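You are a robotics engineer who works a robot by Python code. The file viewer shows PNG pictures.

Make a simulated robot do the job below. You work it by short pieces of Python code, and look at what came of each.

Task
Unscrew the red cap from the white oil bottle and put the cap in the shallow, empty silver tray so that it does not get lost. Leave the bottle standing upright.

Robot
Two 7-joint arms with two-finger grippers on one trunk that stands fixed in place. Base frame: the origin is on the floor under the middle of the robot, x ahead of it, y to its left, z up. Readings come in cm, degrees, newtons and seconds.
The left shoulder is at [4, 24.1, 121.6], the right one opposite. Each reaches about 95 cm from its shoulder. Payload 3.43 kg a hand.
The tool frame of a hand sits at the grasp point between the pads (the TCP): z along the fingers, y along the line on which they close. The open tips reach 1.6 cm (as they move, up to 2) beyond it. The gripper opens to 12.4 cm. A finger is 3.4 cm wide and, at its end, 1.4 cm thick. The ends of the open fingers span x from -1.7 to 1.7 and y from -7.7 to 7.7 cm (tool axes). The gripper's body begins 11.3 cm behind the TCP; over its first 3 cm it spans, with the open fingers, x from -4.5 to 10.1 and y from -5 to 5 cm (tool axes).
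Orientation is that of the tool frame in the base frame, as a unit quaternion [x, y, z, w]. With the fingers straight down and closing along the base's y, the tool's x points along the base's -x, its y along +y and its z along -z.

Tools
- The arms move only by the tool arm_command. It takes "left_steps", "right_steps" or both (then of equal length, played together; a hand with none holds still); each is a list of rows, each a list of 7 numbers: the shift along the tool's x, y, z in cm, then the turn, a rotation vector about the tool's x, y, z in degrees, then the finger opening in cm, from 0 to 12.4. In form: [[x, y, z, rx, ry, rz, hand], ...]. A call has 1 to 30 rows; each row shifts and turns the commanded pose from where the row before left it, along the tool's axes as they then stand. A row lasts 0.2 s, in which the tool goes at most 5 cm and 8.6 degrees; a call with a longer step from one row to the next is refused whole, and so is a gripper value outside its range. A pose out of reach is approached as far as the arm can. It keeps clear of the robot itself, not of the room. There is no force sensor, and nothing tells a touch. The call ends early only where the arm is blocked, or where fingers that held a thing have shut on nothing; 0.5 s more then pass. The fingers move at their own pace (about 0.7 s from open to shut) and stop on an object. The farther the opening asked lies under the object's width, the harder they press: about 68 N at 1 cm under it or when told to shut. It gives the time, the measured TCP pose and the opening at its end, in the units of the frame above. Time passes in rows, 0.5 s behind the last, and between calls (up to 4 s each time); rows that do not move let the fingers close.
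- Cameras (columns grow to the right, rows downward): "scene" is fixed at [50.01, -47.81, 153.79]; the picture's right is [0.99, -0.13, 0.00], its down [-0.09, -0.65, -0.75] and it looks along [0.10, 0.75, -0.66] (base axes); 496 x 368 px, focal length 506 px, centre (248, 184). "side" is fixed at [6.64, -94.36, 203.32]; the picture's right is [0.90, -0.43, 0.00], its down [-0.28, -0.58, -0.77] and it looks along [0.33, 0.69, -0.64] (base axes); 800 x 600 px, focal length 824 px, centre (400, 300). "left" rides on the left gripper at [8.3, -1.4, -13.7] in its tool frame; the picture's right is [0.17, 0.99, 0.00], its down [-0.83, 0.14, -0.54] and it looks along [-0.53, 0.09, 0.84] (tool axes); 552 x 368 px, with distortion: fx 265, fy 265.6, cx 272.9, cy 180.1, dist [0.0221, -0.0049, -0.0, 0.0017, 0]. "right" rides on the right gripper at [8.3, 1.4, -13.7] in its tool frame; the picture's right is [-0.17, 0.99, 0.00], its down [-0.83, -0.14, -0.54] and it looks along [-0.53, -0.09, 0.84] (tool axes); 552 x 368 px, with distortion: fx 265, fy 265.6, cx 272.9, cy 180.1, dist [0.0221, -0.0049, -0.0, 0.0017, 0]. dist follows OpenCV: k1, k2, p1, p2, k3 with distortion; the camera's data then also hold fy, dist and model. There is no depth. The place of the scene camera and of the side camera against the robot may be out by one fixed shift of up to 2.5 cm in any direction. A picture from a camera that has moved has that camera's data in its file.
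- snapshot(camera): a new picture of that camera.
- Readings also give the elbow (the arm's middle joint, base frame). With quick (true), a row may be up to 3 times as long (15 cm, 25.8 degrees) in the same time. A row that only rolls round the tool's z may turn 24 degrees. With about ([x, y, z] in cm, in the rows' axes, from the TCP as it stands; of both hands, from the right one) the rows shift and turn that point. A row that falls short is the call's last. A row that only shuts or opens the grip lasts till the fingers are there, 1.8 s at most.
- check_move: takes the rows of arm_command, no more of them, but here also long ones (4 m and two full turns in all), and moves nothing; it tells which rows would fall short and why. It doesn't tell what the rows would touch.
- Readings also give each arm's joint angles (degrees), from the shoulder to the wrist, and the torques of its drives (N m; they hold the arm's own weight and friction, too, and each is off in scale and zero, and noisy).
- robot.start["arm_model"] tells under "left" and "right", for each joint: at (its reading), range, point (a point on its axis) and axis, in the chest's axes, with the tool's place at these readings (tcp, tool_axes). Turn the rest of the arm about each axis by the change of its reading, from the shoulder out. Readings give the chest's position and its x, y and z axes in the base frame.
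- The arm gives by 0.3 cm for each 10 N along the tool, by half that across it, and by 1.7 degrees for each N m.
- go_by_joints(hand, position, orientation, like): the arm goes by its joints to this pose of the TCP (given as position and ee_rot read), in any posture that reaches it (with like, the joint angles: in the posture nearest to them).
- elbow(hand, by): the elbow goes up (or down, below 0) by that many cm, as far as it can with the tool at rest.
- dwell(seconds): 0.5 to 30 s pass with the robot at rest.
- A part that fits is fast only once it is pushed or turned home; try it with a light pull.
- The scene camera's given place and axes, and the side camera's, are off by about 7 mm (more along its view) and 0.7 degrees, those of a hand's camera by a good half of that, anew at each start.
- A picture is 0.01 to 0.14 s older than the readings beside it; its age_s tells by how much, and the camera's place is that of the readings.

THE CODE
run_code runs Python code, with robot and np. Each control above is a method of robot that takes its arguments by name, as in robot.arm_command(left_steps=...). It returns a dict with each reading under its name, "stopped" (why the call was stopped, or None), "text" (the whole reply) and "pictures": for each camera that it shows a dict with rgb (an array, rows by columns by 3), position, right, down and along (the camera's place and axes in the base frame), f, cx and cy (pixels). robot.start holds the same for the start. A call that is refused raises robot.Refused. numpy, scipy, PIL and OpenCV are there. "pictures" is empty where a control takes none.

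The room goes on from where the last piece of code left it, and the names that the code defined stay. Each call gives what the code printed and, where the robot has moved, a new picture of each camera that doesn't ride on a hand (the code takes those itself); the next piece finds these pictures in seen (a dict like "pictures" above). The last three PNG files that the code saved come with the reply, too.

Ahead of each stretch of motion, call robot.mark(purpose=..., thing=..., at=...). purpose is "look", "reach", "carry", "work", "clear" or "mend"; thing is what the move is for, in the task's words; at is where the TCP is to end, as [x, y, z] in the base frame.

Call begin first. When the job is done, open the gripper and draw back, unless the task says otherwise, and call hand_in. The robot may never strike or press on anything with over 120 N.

Request:
begin()

```text
The code runs in /workdir/runs/start0.
time_s: 0.0
left_position: [38.55, 15.77, 112.64]
left_ee_rot: [-0.015, 1.0, -0.001, 0.001]
left_width: 12.41
left_joint angles: [108.1, 44.6, -82.7, 123.4, -110.6, 123.0, -139.6]
left_joint torques: [14.7, -0.22, 6.25, -0.71, 0.16, 0.14, 0.08]
left_elbow: [30.3, 47.68, 130.42]
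right_position: [40.0, -11.44, 114.46]
right_ee_rot: [-0.014, 1.0, 0.0, 0.0]
right_width: 12.38
right_joint angles: [110.1, 36.9, -83.4, 117.1, -109.2, 122.4, -140.8]
right_joint torques: [25.87, -0.37, 8.08, -3.68, -0.16, -0.2, -0.05]
right_elbow: [33.06, -43.96, 132.35]
chest position: [0.08, 0.1, 121.52]
chest axes: [[1.0, 0.0, 0.0], [0.0, 1.0, 0.0], [0.0, 0.0, 1.0]]
at 0 s; pictures: scene, side
```

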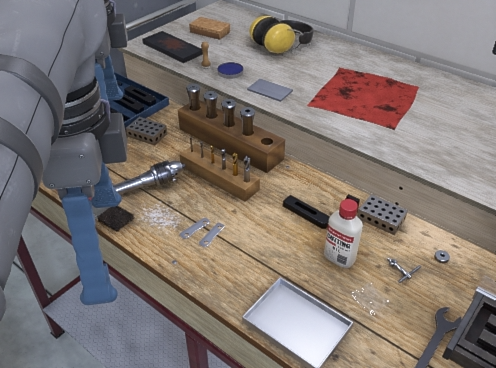

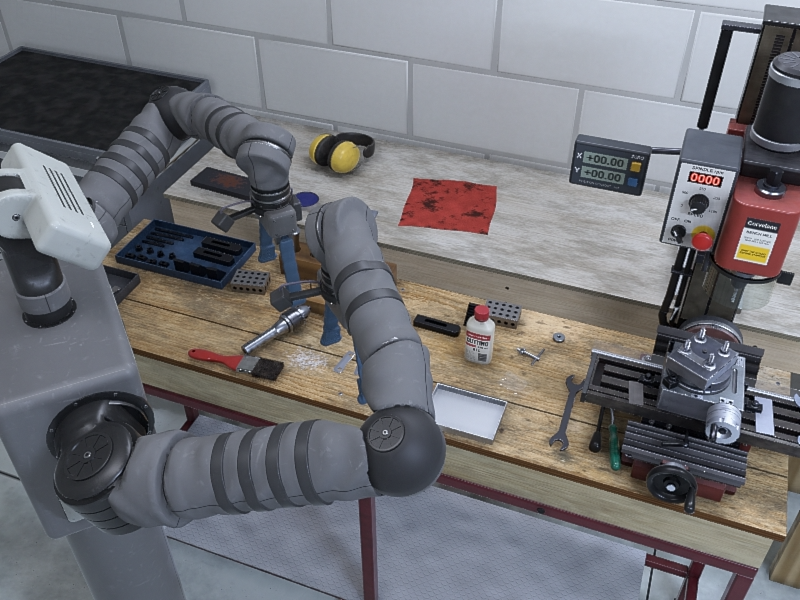

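```python
from PIL import Image
import json
s=robot.start
print(s.keys())
for k,v in s['pictures'].items(): print(k,{a:b for a,b in v.items() if a!='rgb'})
print(json.dumps(s['arm_model'],default=str))
P={}
for c in ['left','right','scene','side']:
    r=robot.snapshot(camera=c)
    P[c]=r['pictures'][c]
    print(c,{a:b for a,b in P[c].items() if a!='rgb'})
def sv(p,name,box=None,k=2):
    im=Image.fromarray(p['rgb'])
    if box: im=im.crop(box)
    im.resize((im.width*k,im.height*k),Image.BICUBIC).save(name)
sv(P['left'],'l.png');sv(P['right'],'r.png');sv(P['scene'],'s.png',(230,170,430,368),5)
```

```text
dict_keys(['stopped', 'text', 'time_s', 'left_position', 'left_ee_rot', 'left_width', 'left_joint angles', 'left_joint torques', 'left_elbow', 'right_position', 'right_ee_rot', 'right_width', 'right_joint angles', 'right_joint torques', 'right_elbow', 'chest position', 'chest axes', 'pictures', 'arm_model'])
scene {'position': array([ 50.01, -47.81, 153.79]), 'right': array([ 0.9917, -0.129 ,  0.    ]), 'down': array([-0.0851, -0.6541, -0.7517]), 'along': array([ 0.0969,  0.7454, -0.6596]), 'f': 505.5, 'cx': 248.0, 'cy': 184.0, 'age_s': 0.048}
right {'position': array([ 31.53, -10.35, 128.1 ]), 'right': array([0.1394, 0.9902, 0.0013]), 'down': array([ 0.8345, -0.1182,  0.5382]), 'along': array([ 0.5331, -0.0739, -0.8428]), 'f': 265.0, 'cx': 272.9, 'cy': 180.1, 'fy': 265.6, 'dist': array([ 0.0221, -0.0049, -0.    ,  0.0017,  0.    ]), 'model': 'radial', 'age_s': 0.03}
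left {'position': array([ 30.38,  14.19, 126.36]), 'right': array([-0.1953,  0.9807, -0.0017]), 'down': array([0.8262, 0.1655, 0.5385]), 'along': array([ 0.5284,  0.1038, -0.8427]), 'f': 265.0, 'cx': 272.9, 'cy': 180.1, 'fy': 265.6, 'dist': array([ 0.0221, -0.0049, -0.    ,  0.0017,  0.    ]), 'model': 'radial', 'age_s': 0.041}
side {'position': array([  6.64, -94.36, 203.32]), 'right': array([ 0.9012, -0.4333,  0.    ]), 'down': array([-0.279 , -0.5803, -0.7651]), 'along': array([ 0.3315,  0.6895, -0.6439]), 'f': 824.2, 'cx': 400.0, 'cy': 300.0, 'age_s': 0.019}
{"left": {"at": [108.06, 44.62, -82.69, 123.37, -110.64, 123.03, -139.57], "range": [[-66.0, 170.0], [-23.0, 147.0], [-147.0, 147.0], [2.0, 144.0], [-164.0, 164.0], [-164.0, 164.0], [-172.0, 172.0]], "point": [[4.0, 16.83, 0.0], [4.0, 24.12, 0.0], [11.44, 31.84, 2.42], [30.73, 47.65, 9.13], [35.14, 37.87, 11.99], [38.49, 15.79, 15.61], [38.49, 15.78, 10.11]], "axis": [[0.0, -1.0, 0.0], [-0.31, 0.0, 0.9508], [-0.6767, -0.7024, -0.2206], [0.3924, -0.0905, -0.9153], [-0.148, 0.976, -0.1599], [0.5419, 0.6764, 0.4988], [0.0006, 0.0015, 1.0]], "slides": [false, false, false, false, false, false, false], "tcp": [38.48, 15.76, -8.89], "tool_axes": [[-0.9996, -0.0298, 0.0007], [-0.0298, 0.9996, -0.0014], [-0.0006, -0.0015, -1.0]]}, "right": {"at": [110.11, 36.87, -83.39, 117.12, -109.17, 122.41, -140.77], "range": [[-66.0, 170.0], [-23.0, 147.0], [-147.0, 147.0], [2.0, 144.0], [-164.0, 164.0], [-164.0, 164.0], [-172.0, 172.0]], "point": [[4.0, -16.84, 0.0], [4.0, -24.13, 0.0], [12.25, -30.72, 3.02], [33.14, -43.62, 11.05], [37.25, -33.71, 13.89], [39.98, -11.52, 17.36], [39.97, -11.51, 11.86]], "axis": [[0.0, -1.0, 0.0], [0.3438, 0.0, -0.939], [0.7512, -0.6, 0.275], [-0.4063, -0.092, 0.9091], [0.1204, 0.9808, 0.1531], [-0.5651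, 0.6572, -0.4988], [-0.0006, 0.0016, -1.0]], "slides": [false, false, false, false, false, false, false], "tcp": [39.96, -11.48, -7.14], "tool_axes": [[-0.9997, -0.0257, 0.0006], [-0.0257, 0.9997, 0.0016], [-0.0006, 0.0016, -1.0]]}}
left {'position': array([ 30.38,  14.19, 126.36]), 'right': array([-0.1953,  0.9807, -0.0017]), 'down': array([0.8262, 0.1655, 0.5385]), 'along': array([ 0.5284,  0.1038, -0.8427]), 'f': 265.0, 'cx': 272.9, 'cy': 180.1, 'fy': 265.6, 'dist': array([ 0.0221, -0.0049, -0.    ,  0.0017,  0.    ]), 'model': 'radial', 'age_s': 0.041}
right {'position': array([ 31.53, -10.35, 128.1 ]), 'right': array([0.1394, 0.9902, 0.0013]), 'down': array([ 0.8345, -0.1182,  0.5382]), 'along': array([ 0.5331, -0.0739, -0.8428]), 'f': 265.0, 'cx': 272.9, 'cy': 180.1, 'fy': 265.6, 'dist': array([ 0.0221, -0.0049, -0.    ,  0.0017,  0.    ]), 'model': 'radial', 'age_s': 0.03}
scene {'position': array([ 50.01, -47.81, 153.79]), 'right': array([ 0.9917, -0.129 ,  0.    ]), 'down': array([-0.0851, -0.6541, -0.7517]), 'along': array([ 0.0969,  0.7454, -0.6596]), 'f': 505.5, 'cx': 248.0, 'cy': 184.0, 'age_s': 0.048}
side {'position': array([  6.64, -94.36, 203.32]), 'right': array([ 0.9012, -0.4333,  0.    ]), 'down': array([-0.279 , -0.5803, -0.7651]), 'along': array([ 0.3315,  0.6895, -0.6439]), 'f': 824.2, 'cx': 400.0, 'cy': 300.0, 'age_s': 0.019}
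at 0 s; pictures: l.png, r.png, s.png
```

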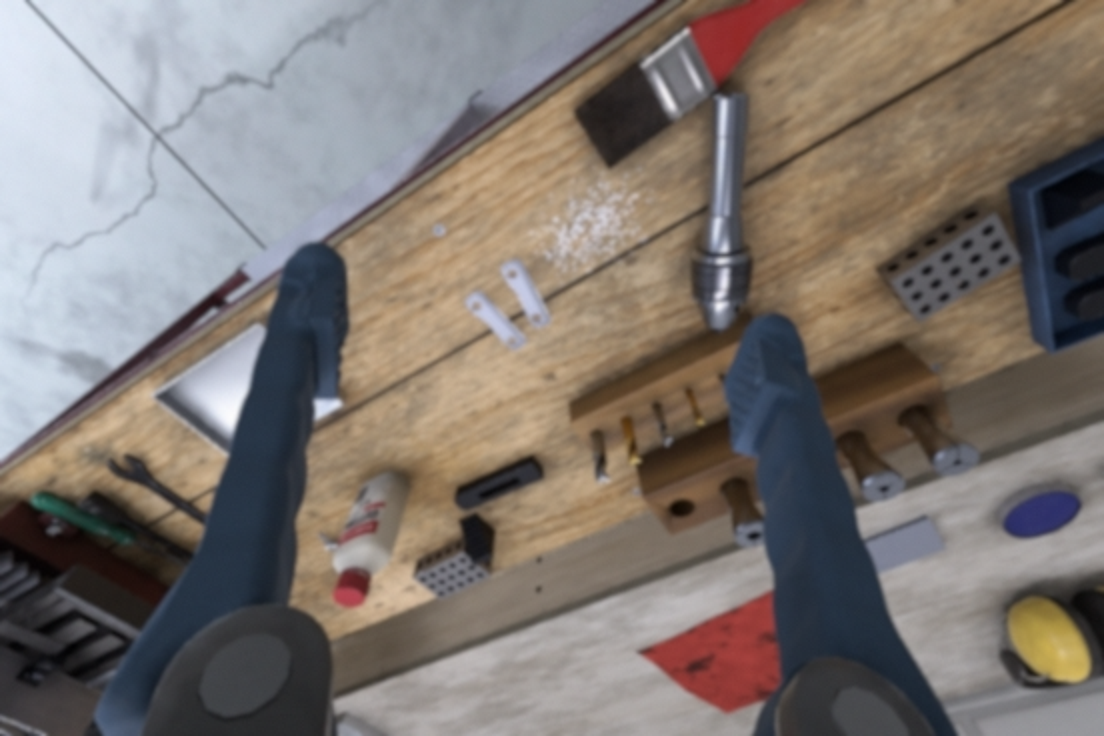

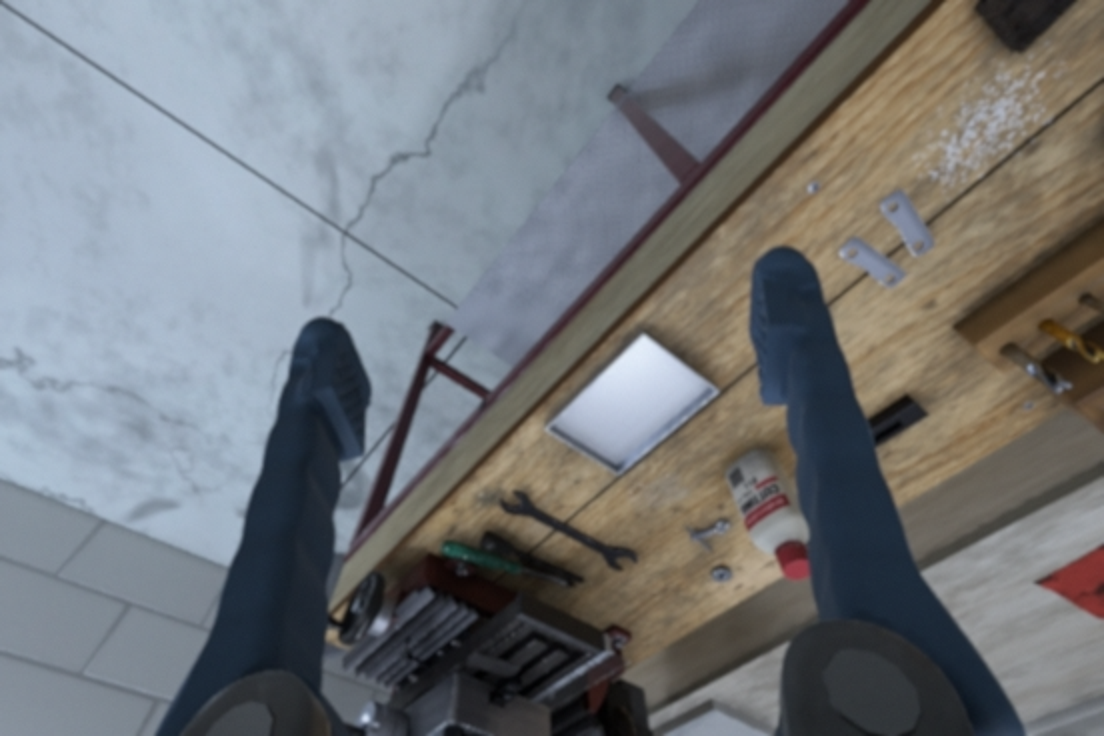

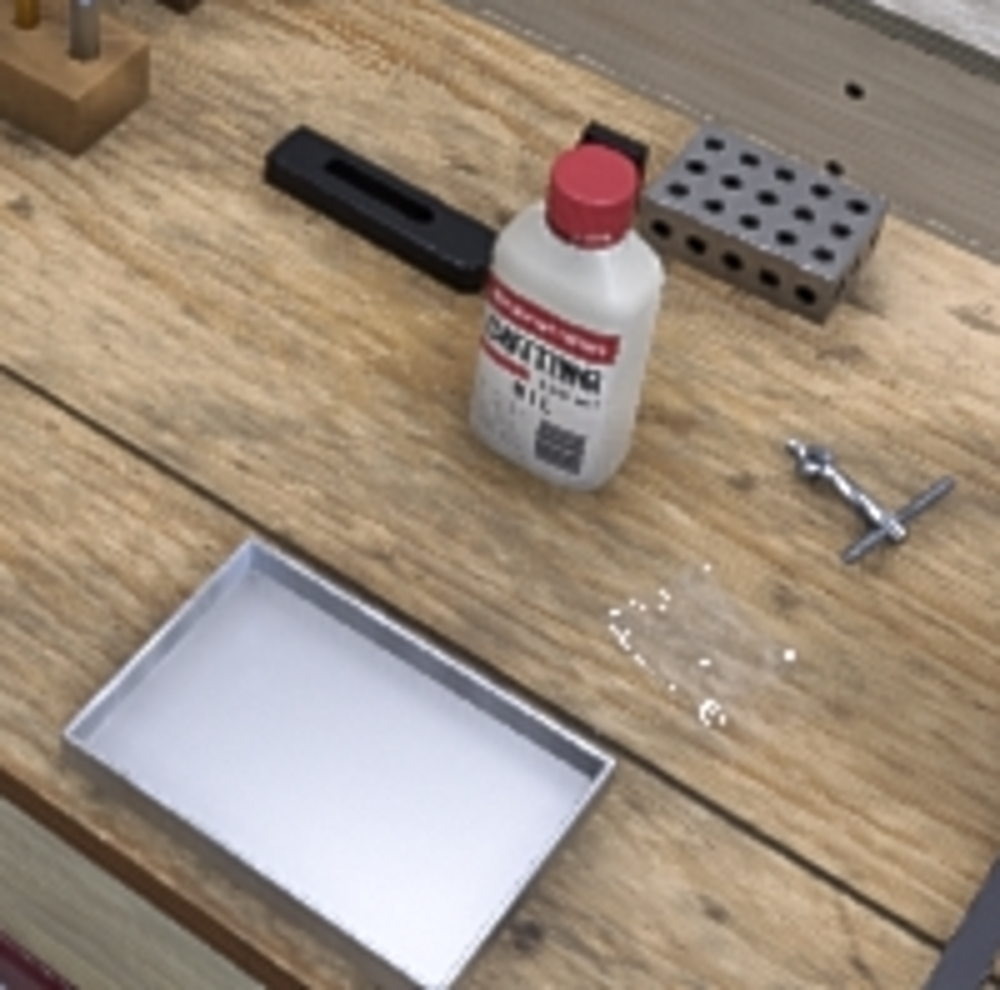

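```python
sv(P['side'],'a.png',(410,280,590,460),6)
sv(P['left'],'b.png',(60,110,340,320),4)
sv(P['right'],'c.png',(260,80,500,310),5)
```

```text
at 0 s; pictures: a.png, b.png, c.png
```

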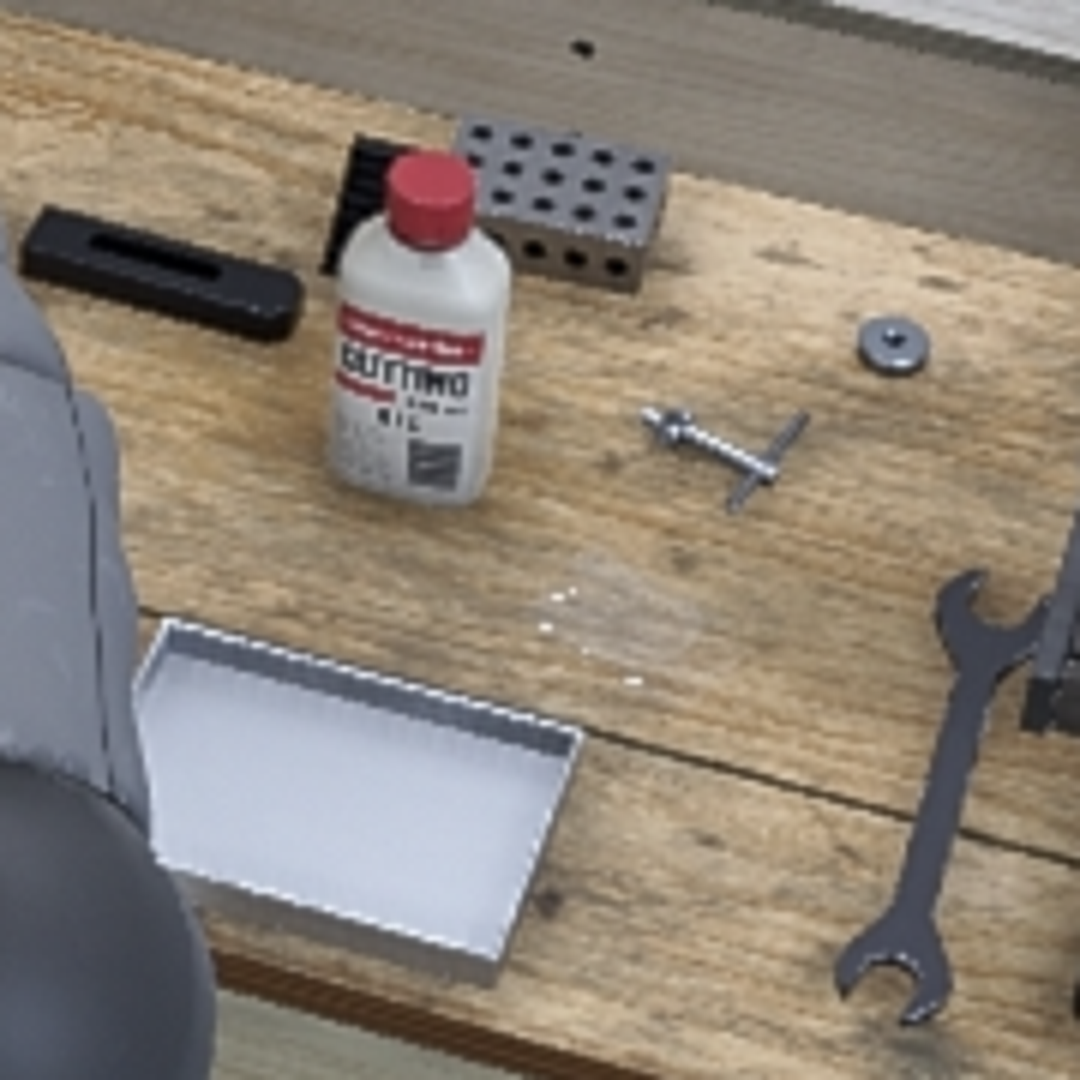

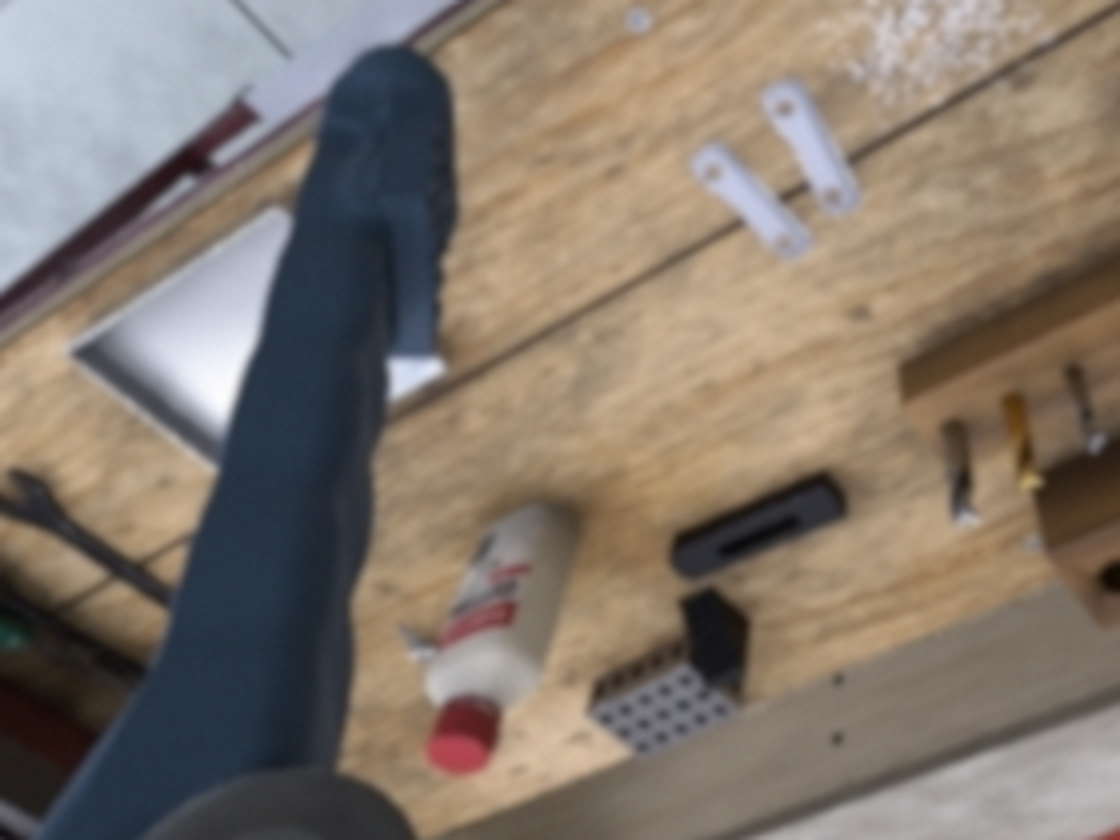

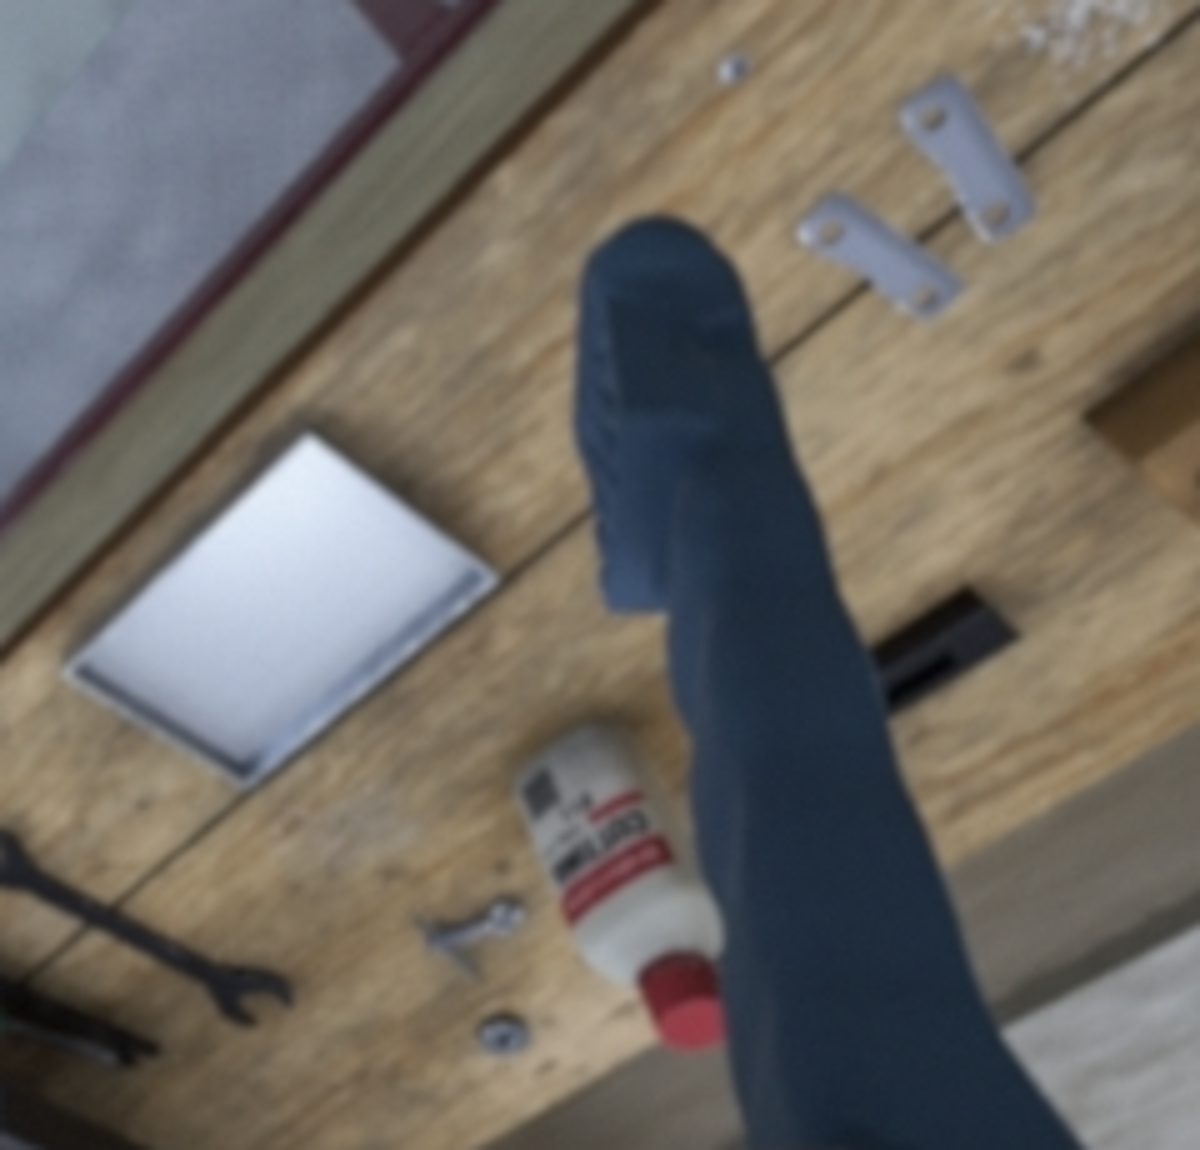

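```python
import cv2
from scipy.spatial.transform import Rotation as Rot
from scipy.optimize import least_squares
def Rc(p): return np.array([p['right'],p['down'],p['along']]).T
def ray(p,uv):
    K=np.array([[p['f'],0,p['cx']],[0,p.get('fy',p['f']),p['cy']],[0,0,1.]])
    n=cv2.undistortPoints(np.array([[uv]],float),K,np.array(p.get('dist',np.zeros(5)),float))[0,0]
    d=Rc(p)@np.array([n[0],n[1],1]);return np.array(p['position'],float),d/np.linalg.norm(d)
def proj(p,X):
    X=np.atleast_2d(X);q=(X-p['position'])@Rc(p)
    x=q[:,0]/q[:,2];y=q[:,1]/q[:,2]
    k1,k2,p1,p2,k3=p.get('dist',np.zeros(5));r2=x*x+y*y;g=1+k1*r2+k2*r2**2
    xd=x*g+2*p1*x*y+p2*(r2+2*x*x);yd=y*g+p1*(r2+2*y*y)+2*p2*x*y
    return np.c_[p['f']*xd+p['cx'],p.get('fy',p['f'])*yd+p['cy']]
def tri(obs,PP=None):
    PP=PP or P
    A=np.zeros((3,3));b=np.zeros(3)
    for c,uv in obs.items():
        o,d=ray(PP[c],uv);M=np.eye(3)-np.outer(d,d);A+=M;b+=M@o
    X=np.linalg.solve(A,b)
    return X,{c:np.round(proj(PP[c],X)[0]-uv,1) for c,uv in obs.items()}
def onz(p,uv,z):
    o,d=ray(p,uv);return o+d*(z-o[2])/d[2]
sc=lambda x,y:(230+x/5,170+y/5); sd=lambda x,y:(410+x/6,280+y/6); lf=lambda x,y:(60+x/4,110+y/4); rt=lambda x,y:(260+x/5,80+y/5)
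O={'cap':dict(scene=sc(593,175),side=sd(432,180),left=lf(459,750),right=rt(694,1024)),
'A':dict(scene=sc(253,538),side=sd(168,620),left=lf(443,368),right=rt(498,578)),
'B':dict(scene=sc(614,762),side=sd(583,733),right=rt(245,787)),
'C':dict(side=sd(498,960),left=lf(68,350),right=rt(66,674)),
'D':dict(scene=sc(65,735),left=lf(278,206),right=rt(308,432)),
'wash':dict(side=sd(893,340),right=rt(503,1035),scene=(442.5,255.5)),
'h1':dict(scene=sc(854,91),side=sd(582,48),left=lf(838,739)),
'h2':dict(scene=sc(834,168),left=lf(838,680)),
'p1':dict(left=lf(712,173),right=rt(829,232)),
'p2':dict(left=lf(786,242),right=rt(922,297)),
'p3':dict(left=lf(783,106),right=rt(932,118)),
'p4':dict(left=lf(835,197),right=rt(994,215)),
'qr':dict(scene=sc(560,447),side=sd(434,465),left=lf(485,547),right=rt(540,790)),
'knot':dict(scene=sc(526,935),side=sd(547,900),right=rt(141,803)),
'knot2':dict(scene=sc(20,205),left=lf(860,312),right=rt(1025,360)),
'key':dict(scene=sc(812,458),side=sd(675,427),right=rt(506,917)),
}
for k,o in O.items():
    X,e=tri(o);print(k,X.round(2),e)
```

```text
cap [ 72.5    5.81 100.18] {'scene': array([-0.3,  0.6]), 'side': array([1.6, 2.6]), 'left': array([-2.3,  1.4]), 'right': array([5.6, 0. ])}
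A [61.5   1.84 89.32] {'scene': array([-1.3,  0.5]), 'side': array([2.5, 0.7]), 'left': array([-1.6, -0.6]), 'right': array([ 3.5, -0.4])}
B [70.29 -8.28 89.94] {'scene': array([-1.6,  1.9]), 'side': array([0.6, 0.1]), 'right': array([1.3, 1.1])}
C [ 63.96 -14.34  88.9 ] {'side': array([ 1.7, -0. ]), 'left': array([-2.5, -0.9]), 'right': array([ 2.4, -0.9])}
D [54.9  -4.7  88.88] {'scene': array([0.2, 2.2]), 'left': array([-1.8, -0.5]), 'right': array([3.1, 0.3])}
wash [89.24  2.87 89.1 ] {'side': array([-0.3,  2.2]), 'right': array([2.2, 2.4]), 'scene': array([-0.3,  1.3])}
h1 [91.24 25.41 84.6 ] {'scene': array([-0.3, -1.3]), 'side': array([0.3, 2. ]), 'left': array([0.3, 0.8])}
h2 [91.33 25.3  79.94] {'scene': array([-0.1,  0.1]), 'left': array([0. , 0.1])}
p1 [51.22 12.31 86.4 ] {'left': array([ 0.1, -0.7]), 'right': array([0.1, 0.7])}
p2 [54.14 15.92 86.12] {'left': array([ 0. , -0.4]), 'right': array([0.1, 0.4])}
p3 [47.71 14.75 86.46] {'left': array([ 0. , -0.3]), 'right': array([0. , 0.3])}
p4 [51.48 17.61 86.15] {'left': array([ 0.1, -0.5]), 'right': array([0.1, 0.6])}
qr [72.17  3.85 89.68] {'scene': array([-0.7,  0.9]), 'side': array([1.3, 1.7]), 'left': array([-1.6,  0.3]), 'right': array([3.9, 0.3])}
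knot [ 66.46 -13.38  91.37] {'scene': array([ 0.5, -3.1]), 'side': array([ 3.8, -7.4]), 'right': array([-5.6, -8.5])}
knot2 [56.25 19.45 87.49] {'scene': array([0.7, 1.4]), 'left': array([-1.1, -0.5]), 'right': array([ 3.5, -0.2])}
key [80.34  2.48 89.35] {'scene': array([-0.6,  1.4]), 'side': array([-0. ,  1.1]), 'right': array([1.6, 1.7])}
at 0 s; pictures: none, as the robot has not moved
```

```python
from PIL import ImageDraw
def overlay(p,name,box,k,lines=(),pts=()):
    im=Image.fromarray(p['rgb']).crop(box);im=im.resize((im.width*k,im.height*k),Image.BICUBIC);d=ImageDraw.Draw(im)
    for L in lines:
        u=(proj(p,np.array(L,float))-box[:2])*k;d.line([tuple(x) for x in u],fill=(0,255,0),width=1)
    for X in pts:
        u=(proj(p,np.array(X,float))[0]-box[:2])*k;d.ellipse([u[0]-3,u[1]-3,u[0]+3,u[1]+3],outline=(255,255,0))
    im.save(name)
def tipl(r,h):
    R=Rot.from_quat(r[h+'_ee_rot']).as_matrix();t=np.array(r[h+'_position']);w=r[h+'_width']/2;L=[]
    for sg in(-1,1):
        L.append([t+R@np.array([x,sg*y,1.6]) for x,y in[(-1.7,w),(1.7,w),(1.7,w+1.45),(-1.7,w+1.45),(-1.7,w)]])
        L.append([t+R@np.array([0,sg*w,z]) for z in(1.6,0)])
    return L
L=tipl(s,'left')+tipl(s,'right')
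overlay(P['scene'],'a.png',(40,30,200,320),4,L)
overlay(P['side'],'b.png',(220,200,420,420),5,L)
overlay(P['right'],'c.png',(100,80,460,300),3,L[4:])
```

```text
at 0 s; pictures: a.png, b.png, c.png
```

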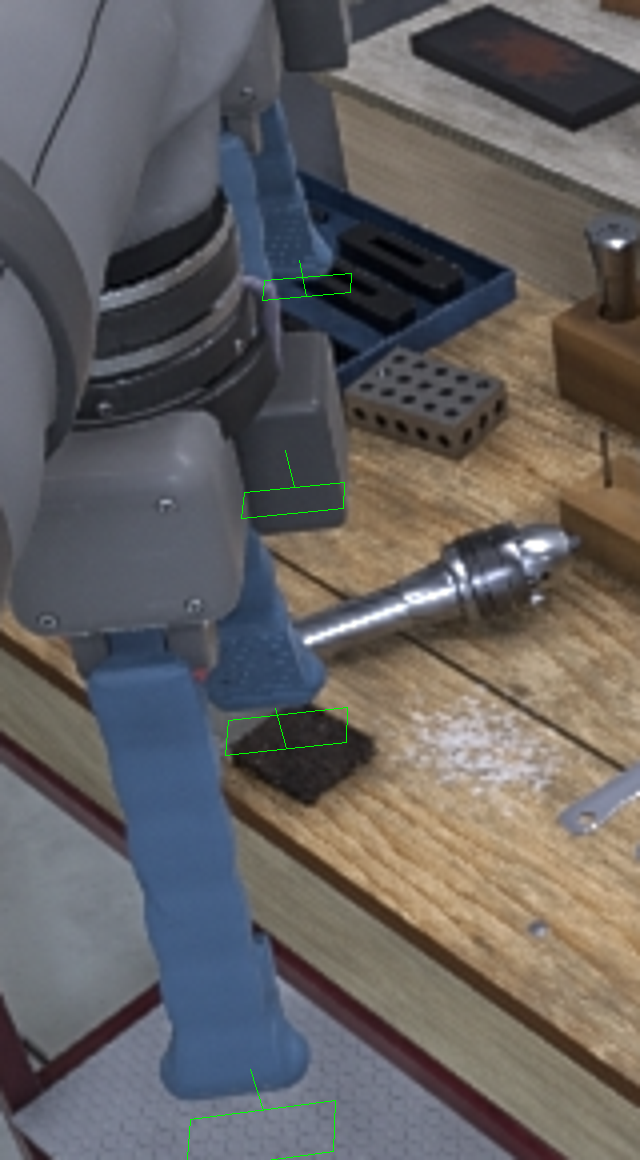

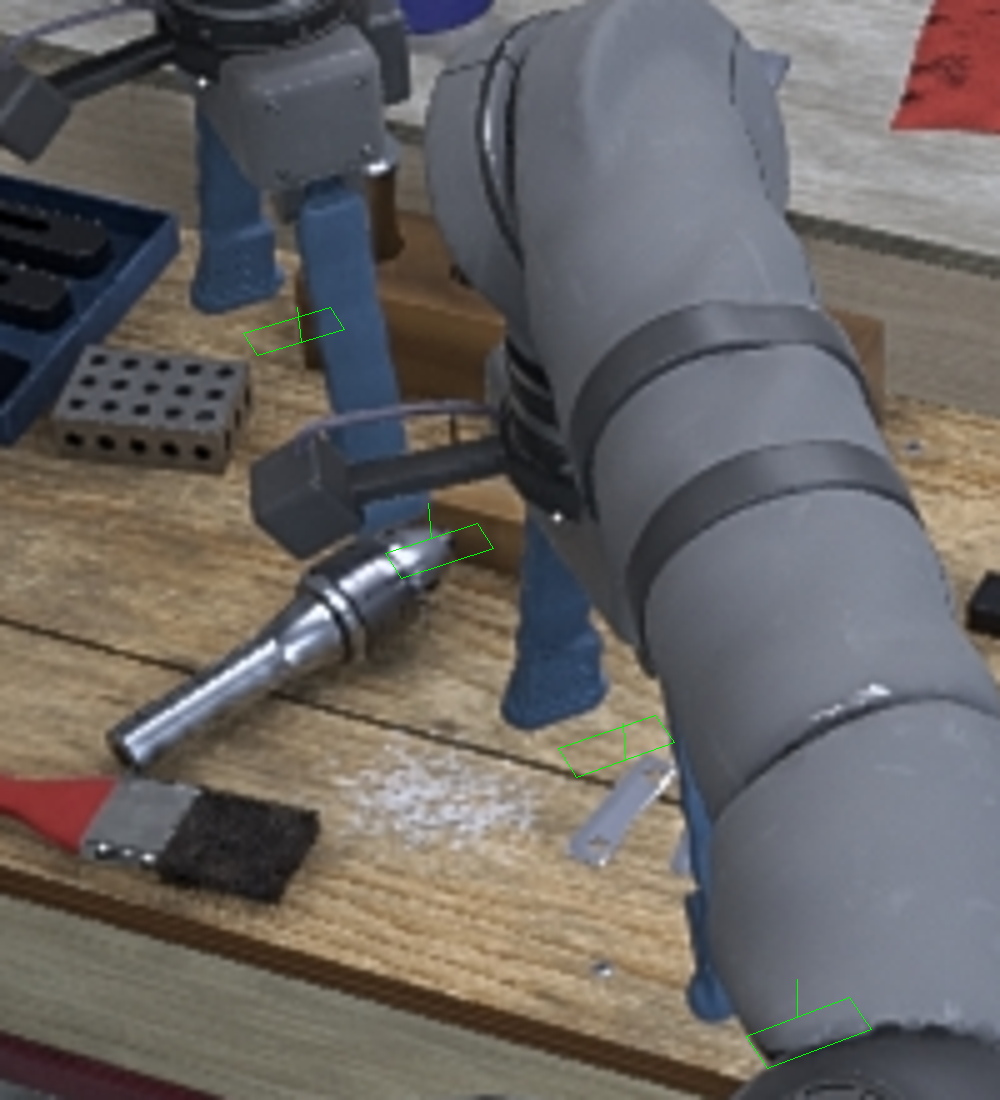

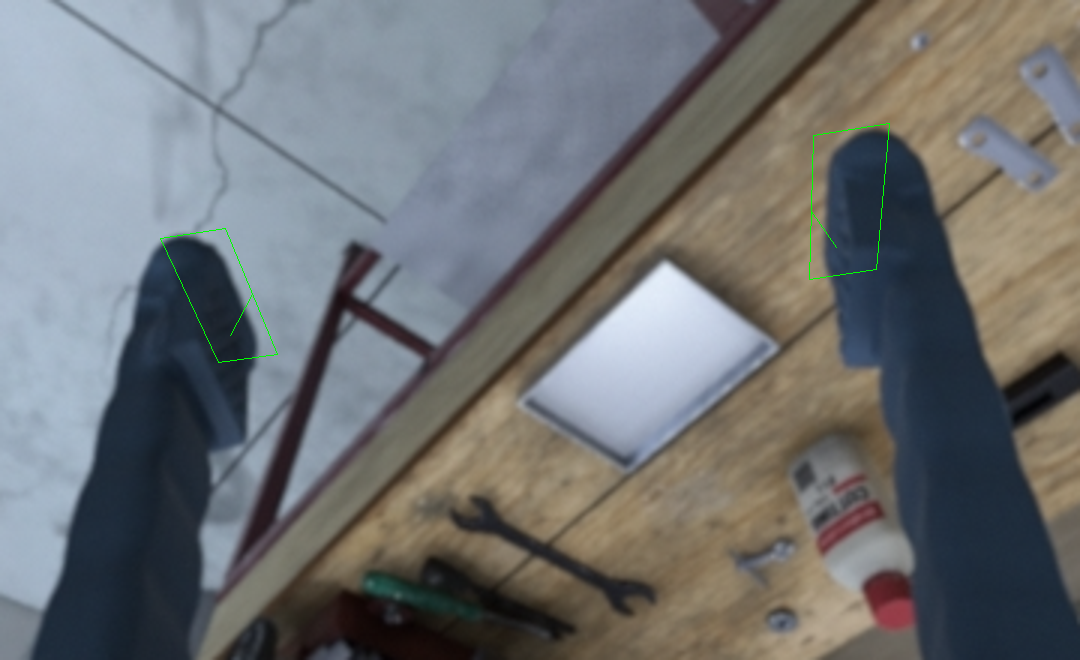

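```python
O.pop('knot',None)
s2=lambda x,y:(40+x/4,30+y/4); d2=lambda x,y:(220+x/5,200+y/5)
O['nail']=dict(scene=s2(539,929),side=d2(602,968),left=lf(638,20),right=rt(732,69))
def tp(r,h,v): return np.array(r[h+'_position'])+Rot.from_quat(r[h+'_ee_rot']).apply(v)
FIX=[('scene',tp(s,'right',[0,-6.95,.9]),s2(235,1065)),('scene',tp(s,'right',[0,6.95,.9]),s2(265,685)),('scene',tp(s,'left',[0,6.95,.9]),s2(288,258)),
('side',tp(s,'left',[0,6.95,.9]),d2(238,288)),('side',tp(s,'right',[0,6.95,.9]),d2(555,700)),('side',tp(s,'right',[1,-6.95,.9]),d2(712,997))]
def adj(p,dt,dr,local=False):
    q=dict(p);R=Rc(p)@Rot.from_rotvec(np.radians(dr)).as_matrix()
    q['position']=np.array(p['position'])+(Rc(p)@dt if local else dt);q['right'],q['down'],q['along']=R.T;return q
cams=['scene','side','left','right']
def camof(n): return n.split('#')[0]
def mk(x,n,p):
    i=cams.index(camof(n));v=x[3+6*i:9+6*i]
    return adj(p,v[:3]+x[:3],v[3:]) if i<2 else adj(p,v[:3],v[3:],True)
def BA():
    keys=list(O);X0=np.concatenate([np.zeros(27)]+[tri(O[k])[0] for k in keys])
    def res(x):
        Q={n:mk(x,n,p) for n,p in P.items()};r=[x[:3]/1.3];X={k:x[27+3*j:30+3*j] for j,k in enumerate(keys)}
        for i in range(4):
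            v=x[3+6*i:9+6*i];r+=[v[:3]/(.5 if i<2 else .25),v[3:]/(.45 if i<2 else .28)]
        for k in keys:
            for c,uv in O[k].items(): r.append((proj(Q[c],X[k])[0]-uv)/.6)
        for c,Y,uv in FIX: r.append((proj(Q[c],Y)[0]-uv)/1.3)
        for grp in(['A','B','C','D'],['p1','p2','p3','p4','knot2','nail']):
            z=np.array([X[k][2] for k in grp]);r.append((z-z.mean())/.1)
        return np.concatenate(r)
    S=least_squares(res,X0,loss='soft_l1');x=S.x
    C=np.linalg.inv(S.jac.T@S.jac);sg=np.sqrt(np.diag(C))
    print('cost',S.cost,len(S.fun));print(x[:3].round(2));print(x[3:27].reshape(4,6).round(2))
    X={k:x[27+3*j:30+3*j] for j,k in enumerate(keys)}
    for j,k in enumerate(keys):print(k,X[k].round(2),sg[27+3*j:30+3*j].round(2))
    return x,X,{n:mk(x,n,p) for n,p in P.items()}
xb,X,Q=BA()
```

```text
cost 11.125885556266107 143
[ 1.   -1.66  0.49]
[[-0.16 -0.86  0.6  -0.05  0.1   0.18]
 [ 0.32  0.34 -0.41 -0.25  0.07 -0.01]
 [ 0.14  0.04 -0.04  0.07 -0.01 -0.08]
 [-0.03  0.05  0.1  -0.14 -0.   -0.09]]
cap [74.61  5.81 98.65] [0.31 0.25 0.29]
A [63.2   1.65 87.33] [0.24 0.23 0.33]
B [72.72 -8.39 87.32] [0.31 0.22 0.34]
C [ 65.64 -15.11  87.26] [0.27 0.21 0.34]
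D [55.98 -5.11 87.28] [0.2  0.2  0.33]
wash [92.53  3.28 86.45] [0.53 0.35 0.49]
h1 [94.23 26.01 82.16] [0.55 0.45 0.53]
h2 [94.25 25.96 77.56] [0.58 0.47 0.58]
p1 [51.54 12.46 85.82] [0.21 0.27 0.36]
p2 [54.38 16.03 85.78] [0.22 0.29 0.36]
p3 [48.01 14.94 85.83] [0.19 0.28 0.36]
p4 [51.71 17.74 85.78] [0.21 0.3  0.36]
qr [74.3   3.77 87.7 ] [0.33 0.25 0.37]
knot2 [57.38 20.03 85.79] [0.23 0.32 0.36]
key [83.25  2.92 86.68] [0.44 0.31 0.45]
nail [45.59  8.67 85.77] [0.16 0.24 0.34]
at 0 s; pictures: none, as the robot has not moved
```

```python
a,e=tri(dict(side=sd(343,305),scene=sc(491,277),right=rt(672,860),left=lf(514,621)),Q);print(a,e)
b,e=tri(dict(side=sd(485,335),scene=sc(620,338),right=rt(571,926),left=lf(440,648)),Q);print(b,e)
print(np.degrees(np.arctan2(*(b-a)[[1,0]])))
z=(a[2]+b[2])/2
for c,u,v in[('side',sd(343,305),sd(485,335)),('scene',sc(491,277),sc(620,338)),('right',rt(672,860),rt(571,926))]:
    d=onz(Q[c],v,z)-onz(Q[c],u,z);print(c,np.degrees(np.arctan2(d[1],d[0])),np.linalg.norm(d))
def circ(c,r,z): return [[c[0]+r*np.cos(t),c[1]+r*np.sin(t),z] for t in np.linspace(0,2*np.pi,40)]
def rr(c,a,b,r,yaw,z):
    pts=[]
    for i,(sx,sy) in enumerate([(1,1),(-1,1),(-1,-1),(1,-1)]):
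        for t in np.linspace(0,np.pi/2,6)+i*np.pi/2: pts.append([sx*(a-r)+r*np.cos(t),sy*(b-r)+r*np.sin(t),0])
    pts.append(pts[0]);return Rot.from_euler('z',yaw,degrees=True).apply(pts)+[c[0],c[1],z]
cp=X['cap']
LB=[circ(cp,1.45,98.65),circ(cp,1.45,96.7)]+[rr(cp,2.9,1.8,1.1,-41,z) for z in(85.8,z,94.6)]
overlay(Q['scene'],'a.png',(305,185,385,280),10,LB)
overlay(Q['side'],'b.png',(445,295,515,375),12,LB)
overlay(Q['left'],'c.png',(150,225,220,315),10,LB)
```

```text
[72.09543269  6.65241062 93.5822049 ] {'side': array([-0. , -0.3]), 'scene': array([ 0.7, -0.5]), 'right': array([ 0. , -0.8]), 'left': array([-0.5, -0.3])}
[75.47972138  3.30841153 93.42910585] {'side': array([-0.3,  0.6]), 'scene': array([-0. ,  0.5]), 'right': array([ 0.2, -0.8]), 'left': array([-0.2,  1.8])}
-44.65691171544433
side -43.35162630162841 4.772534652301507
scene -43.04878243141909 4.788522667782045
right -46.971895795228086 4.732891764652371
at 0 s; pictures: a.png, b.png, c.png
```

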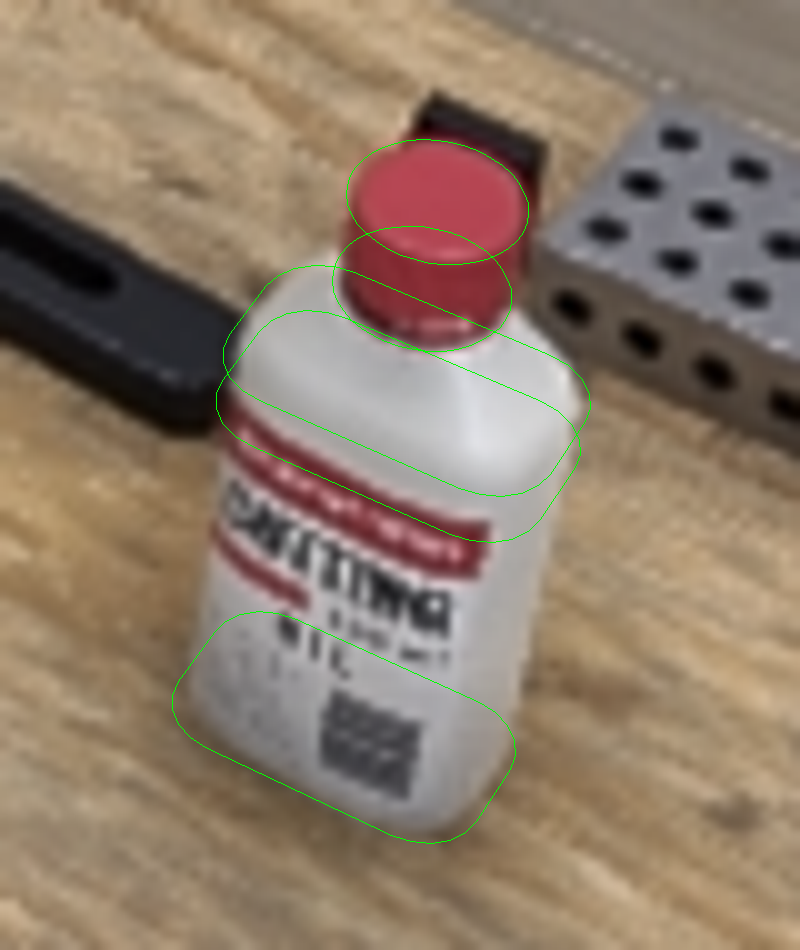

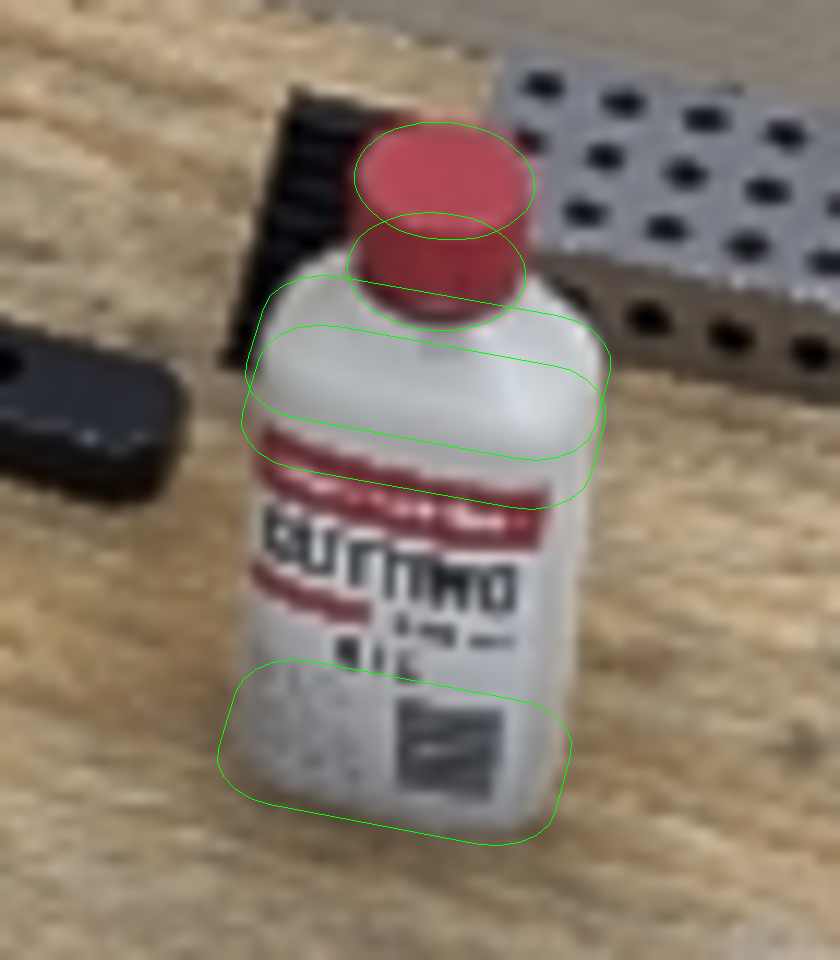

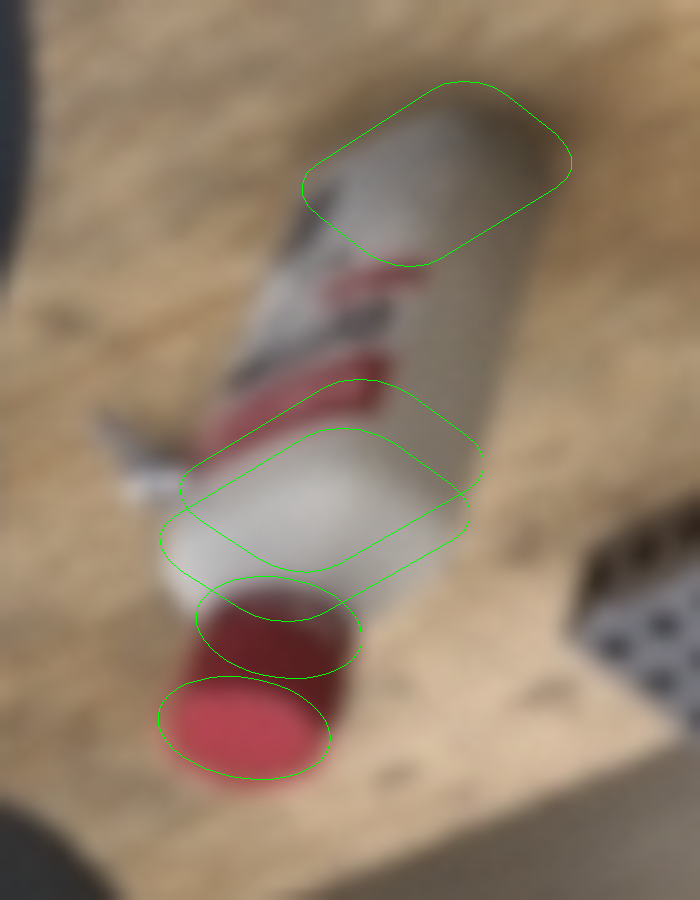

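```python
AM=s['arm_model'];CH=np.array([0,0,121.6])
def fk(h,q,full=False):
    m=AM[h];R=np.eye(3);t=np.zeros(3);pts=[];ax=[]
    for i in range(7):
        p=np.array(m['point'][i]);a=np.array(m['axis'][i]);a=a/np.linalg.norm(a)
        pts.append(R@p+t+CH);ax.append(R@a)
        Ri=Rot.from_rotvec(a*np.radians(q[i]-m['at'][i])).as_matrix()
        t=R@(p-Ri@p)+t;R=R@Ri
    T=R@np.array(m['tcp'])+t+CH;Rt=R@np.array(m['tool_axes']).T
    return (T,Rt,np.array(pts),np.array(ax)) if full else (T,Rt)
for q4 in(2,10,20,30,45,60,90,120):
    q=list(AM['left']['at']);q[3]=q4;T,R,p,a=fk('left',q,True);print(q4,np.linalg.norm(p[5]-p[1]))
def ik(h,T,R,q0,w=.003):
    rg=np.array(AM[h]['range']);q0=np.clip(q0,rg[:,0]+.1,rg[:,1]-.1)
    def f(q):
        a,b=fk(h,q);return np.r_[a-T,np.degrees(Rot.from_matrix(b@R.T).as_rotvec())*.5,(q-q0)*w]
    S=least_squares(f,q0,bounds=(rg[:,0],rg[:,1]));return S.x,np.linalg.norm(S.fun[:6])
sv(P['scene'],'a.png',(150,70,350,240),5)
sv(P['left'],'b.png',(260,130,510,300),4)
sv(P['right'],'c.png',(420,90,552,240),6)
```

```text
2 70.00831248948045
10 70.18832108550193
20 69.93360840936595
30 69.14788208258479
45 66.98791888312975
60 63.68491578166109
90 53.8968890912239
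120 40.46145251313579
at 0 s; pictures: a.png, b.png, c.png
```

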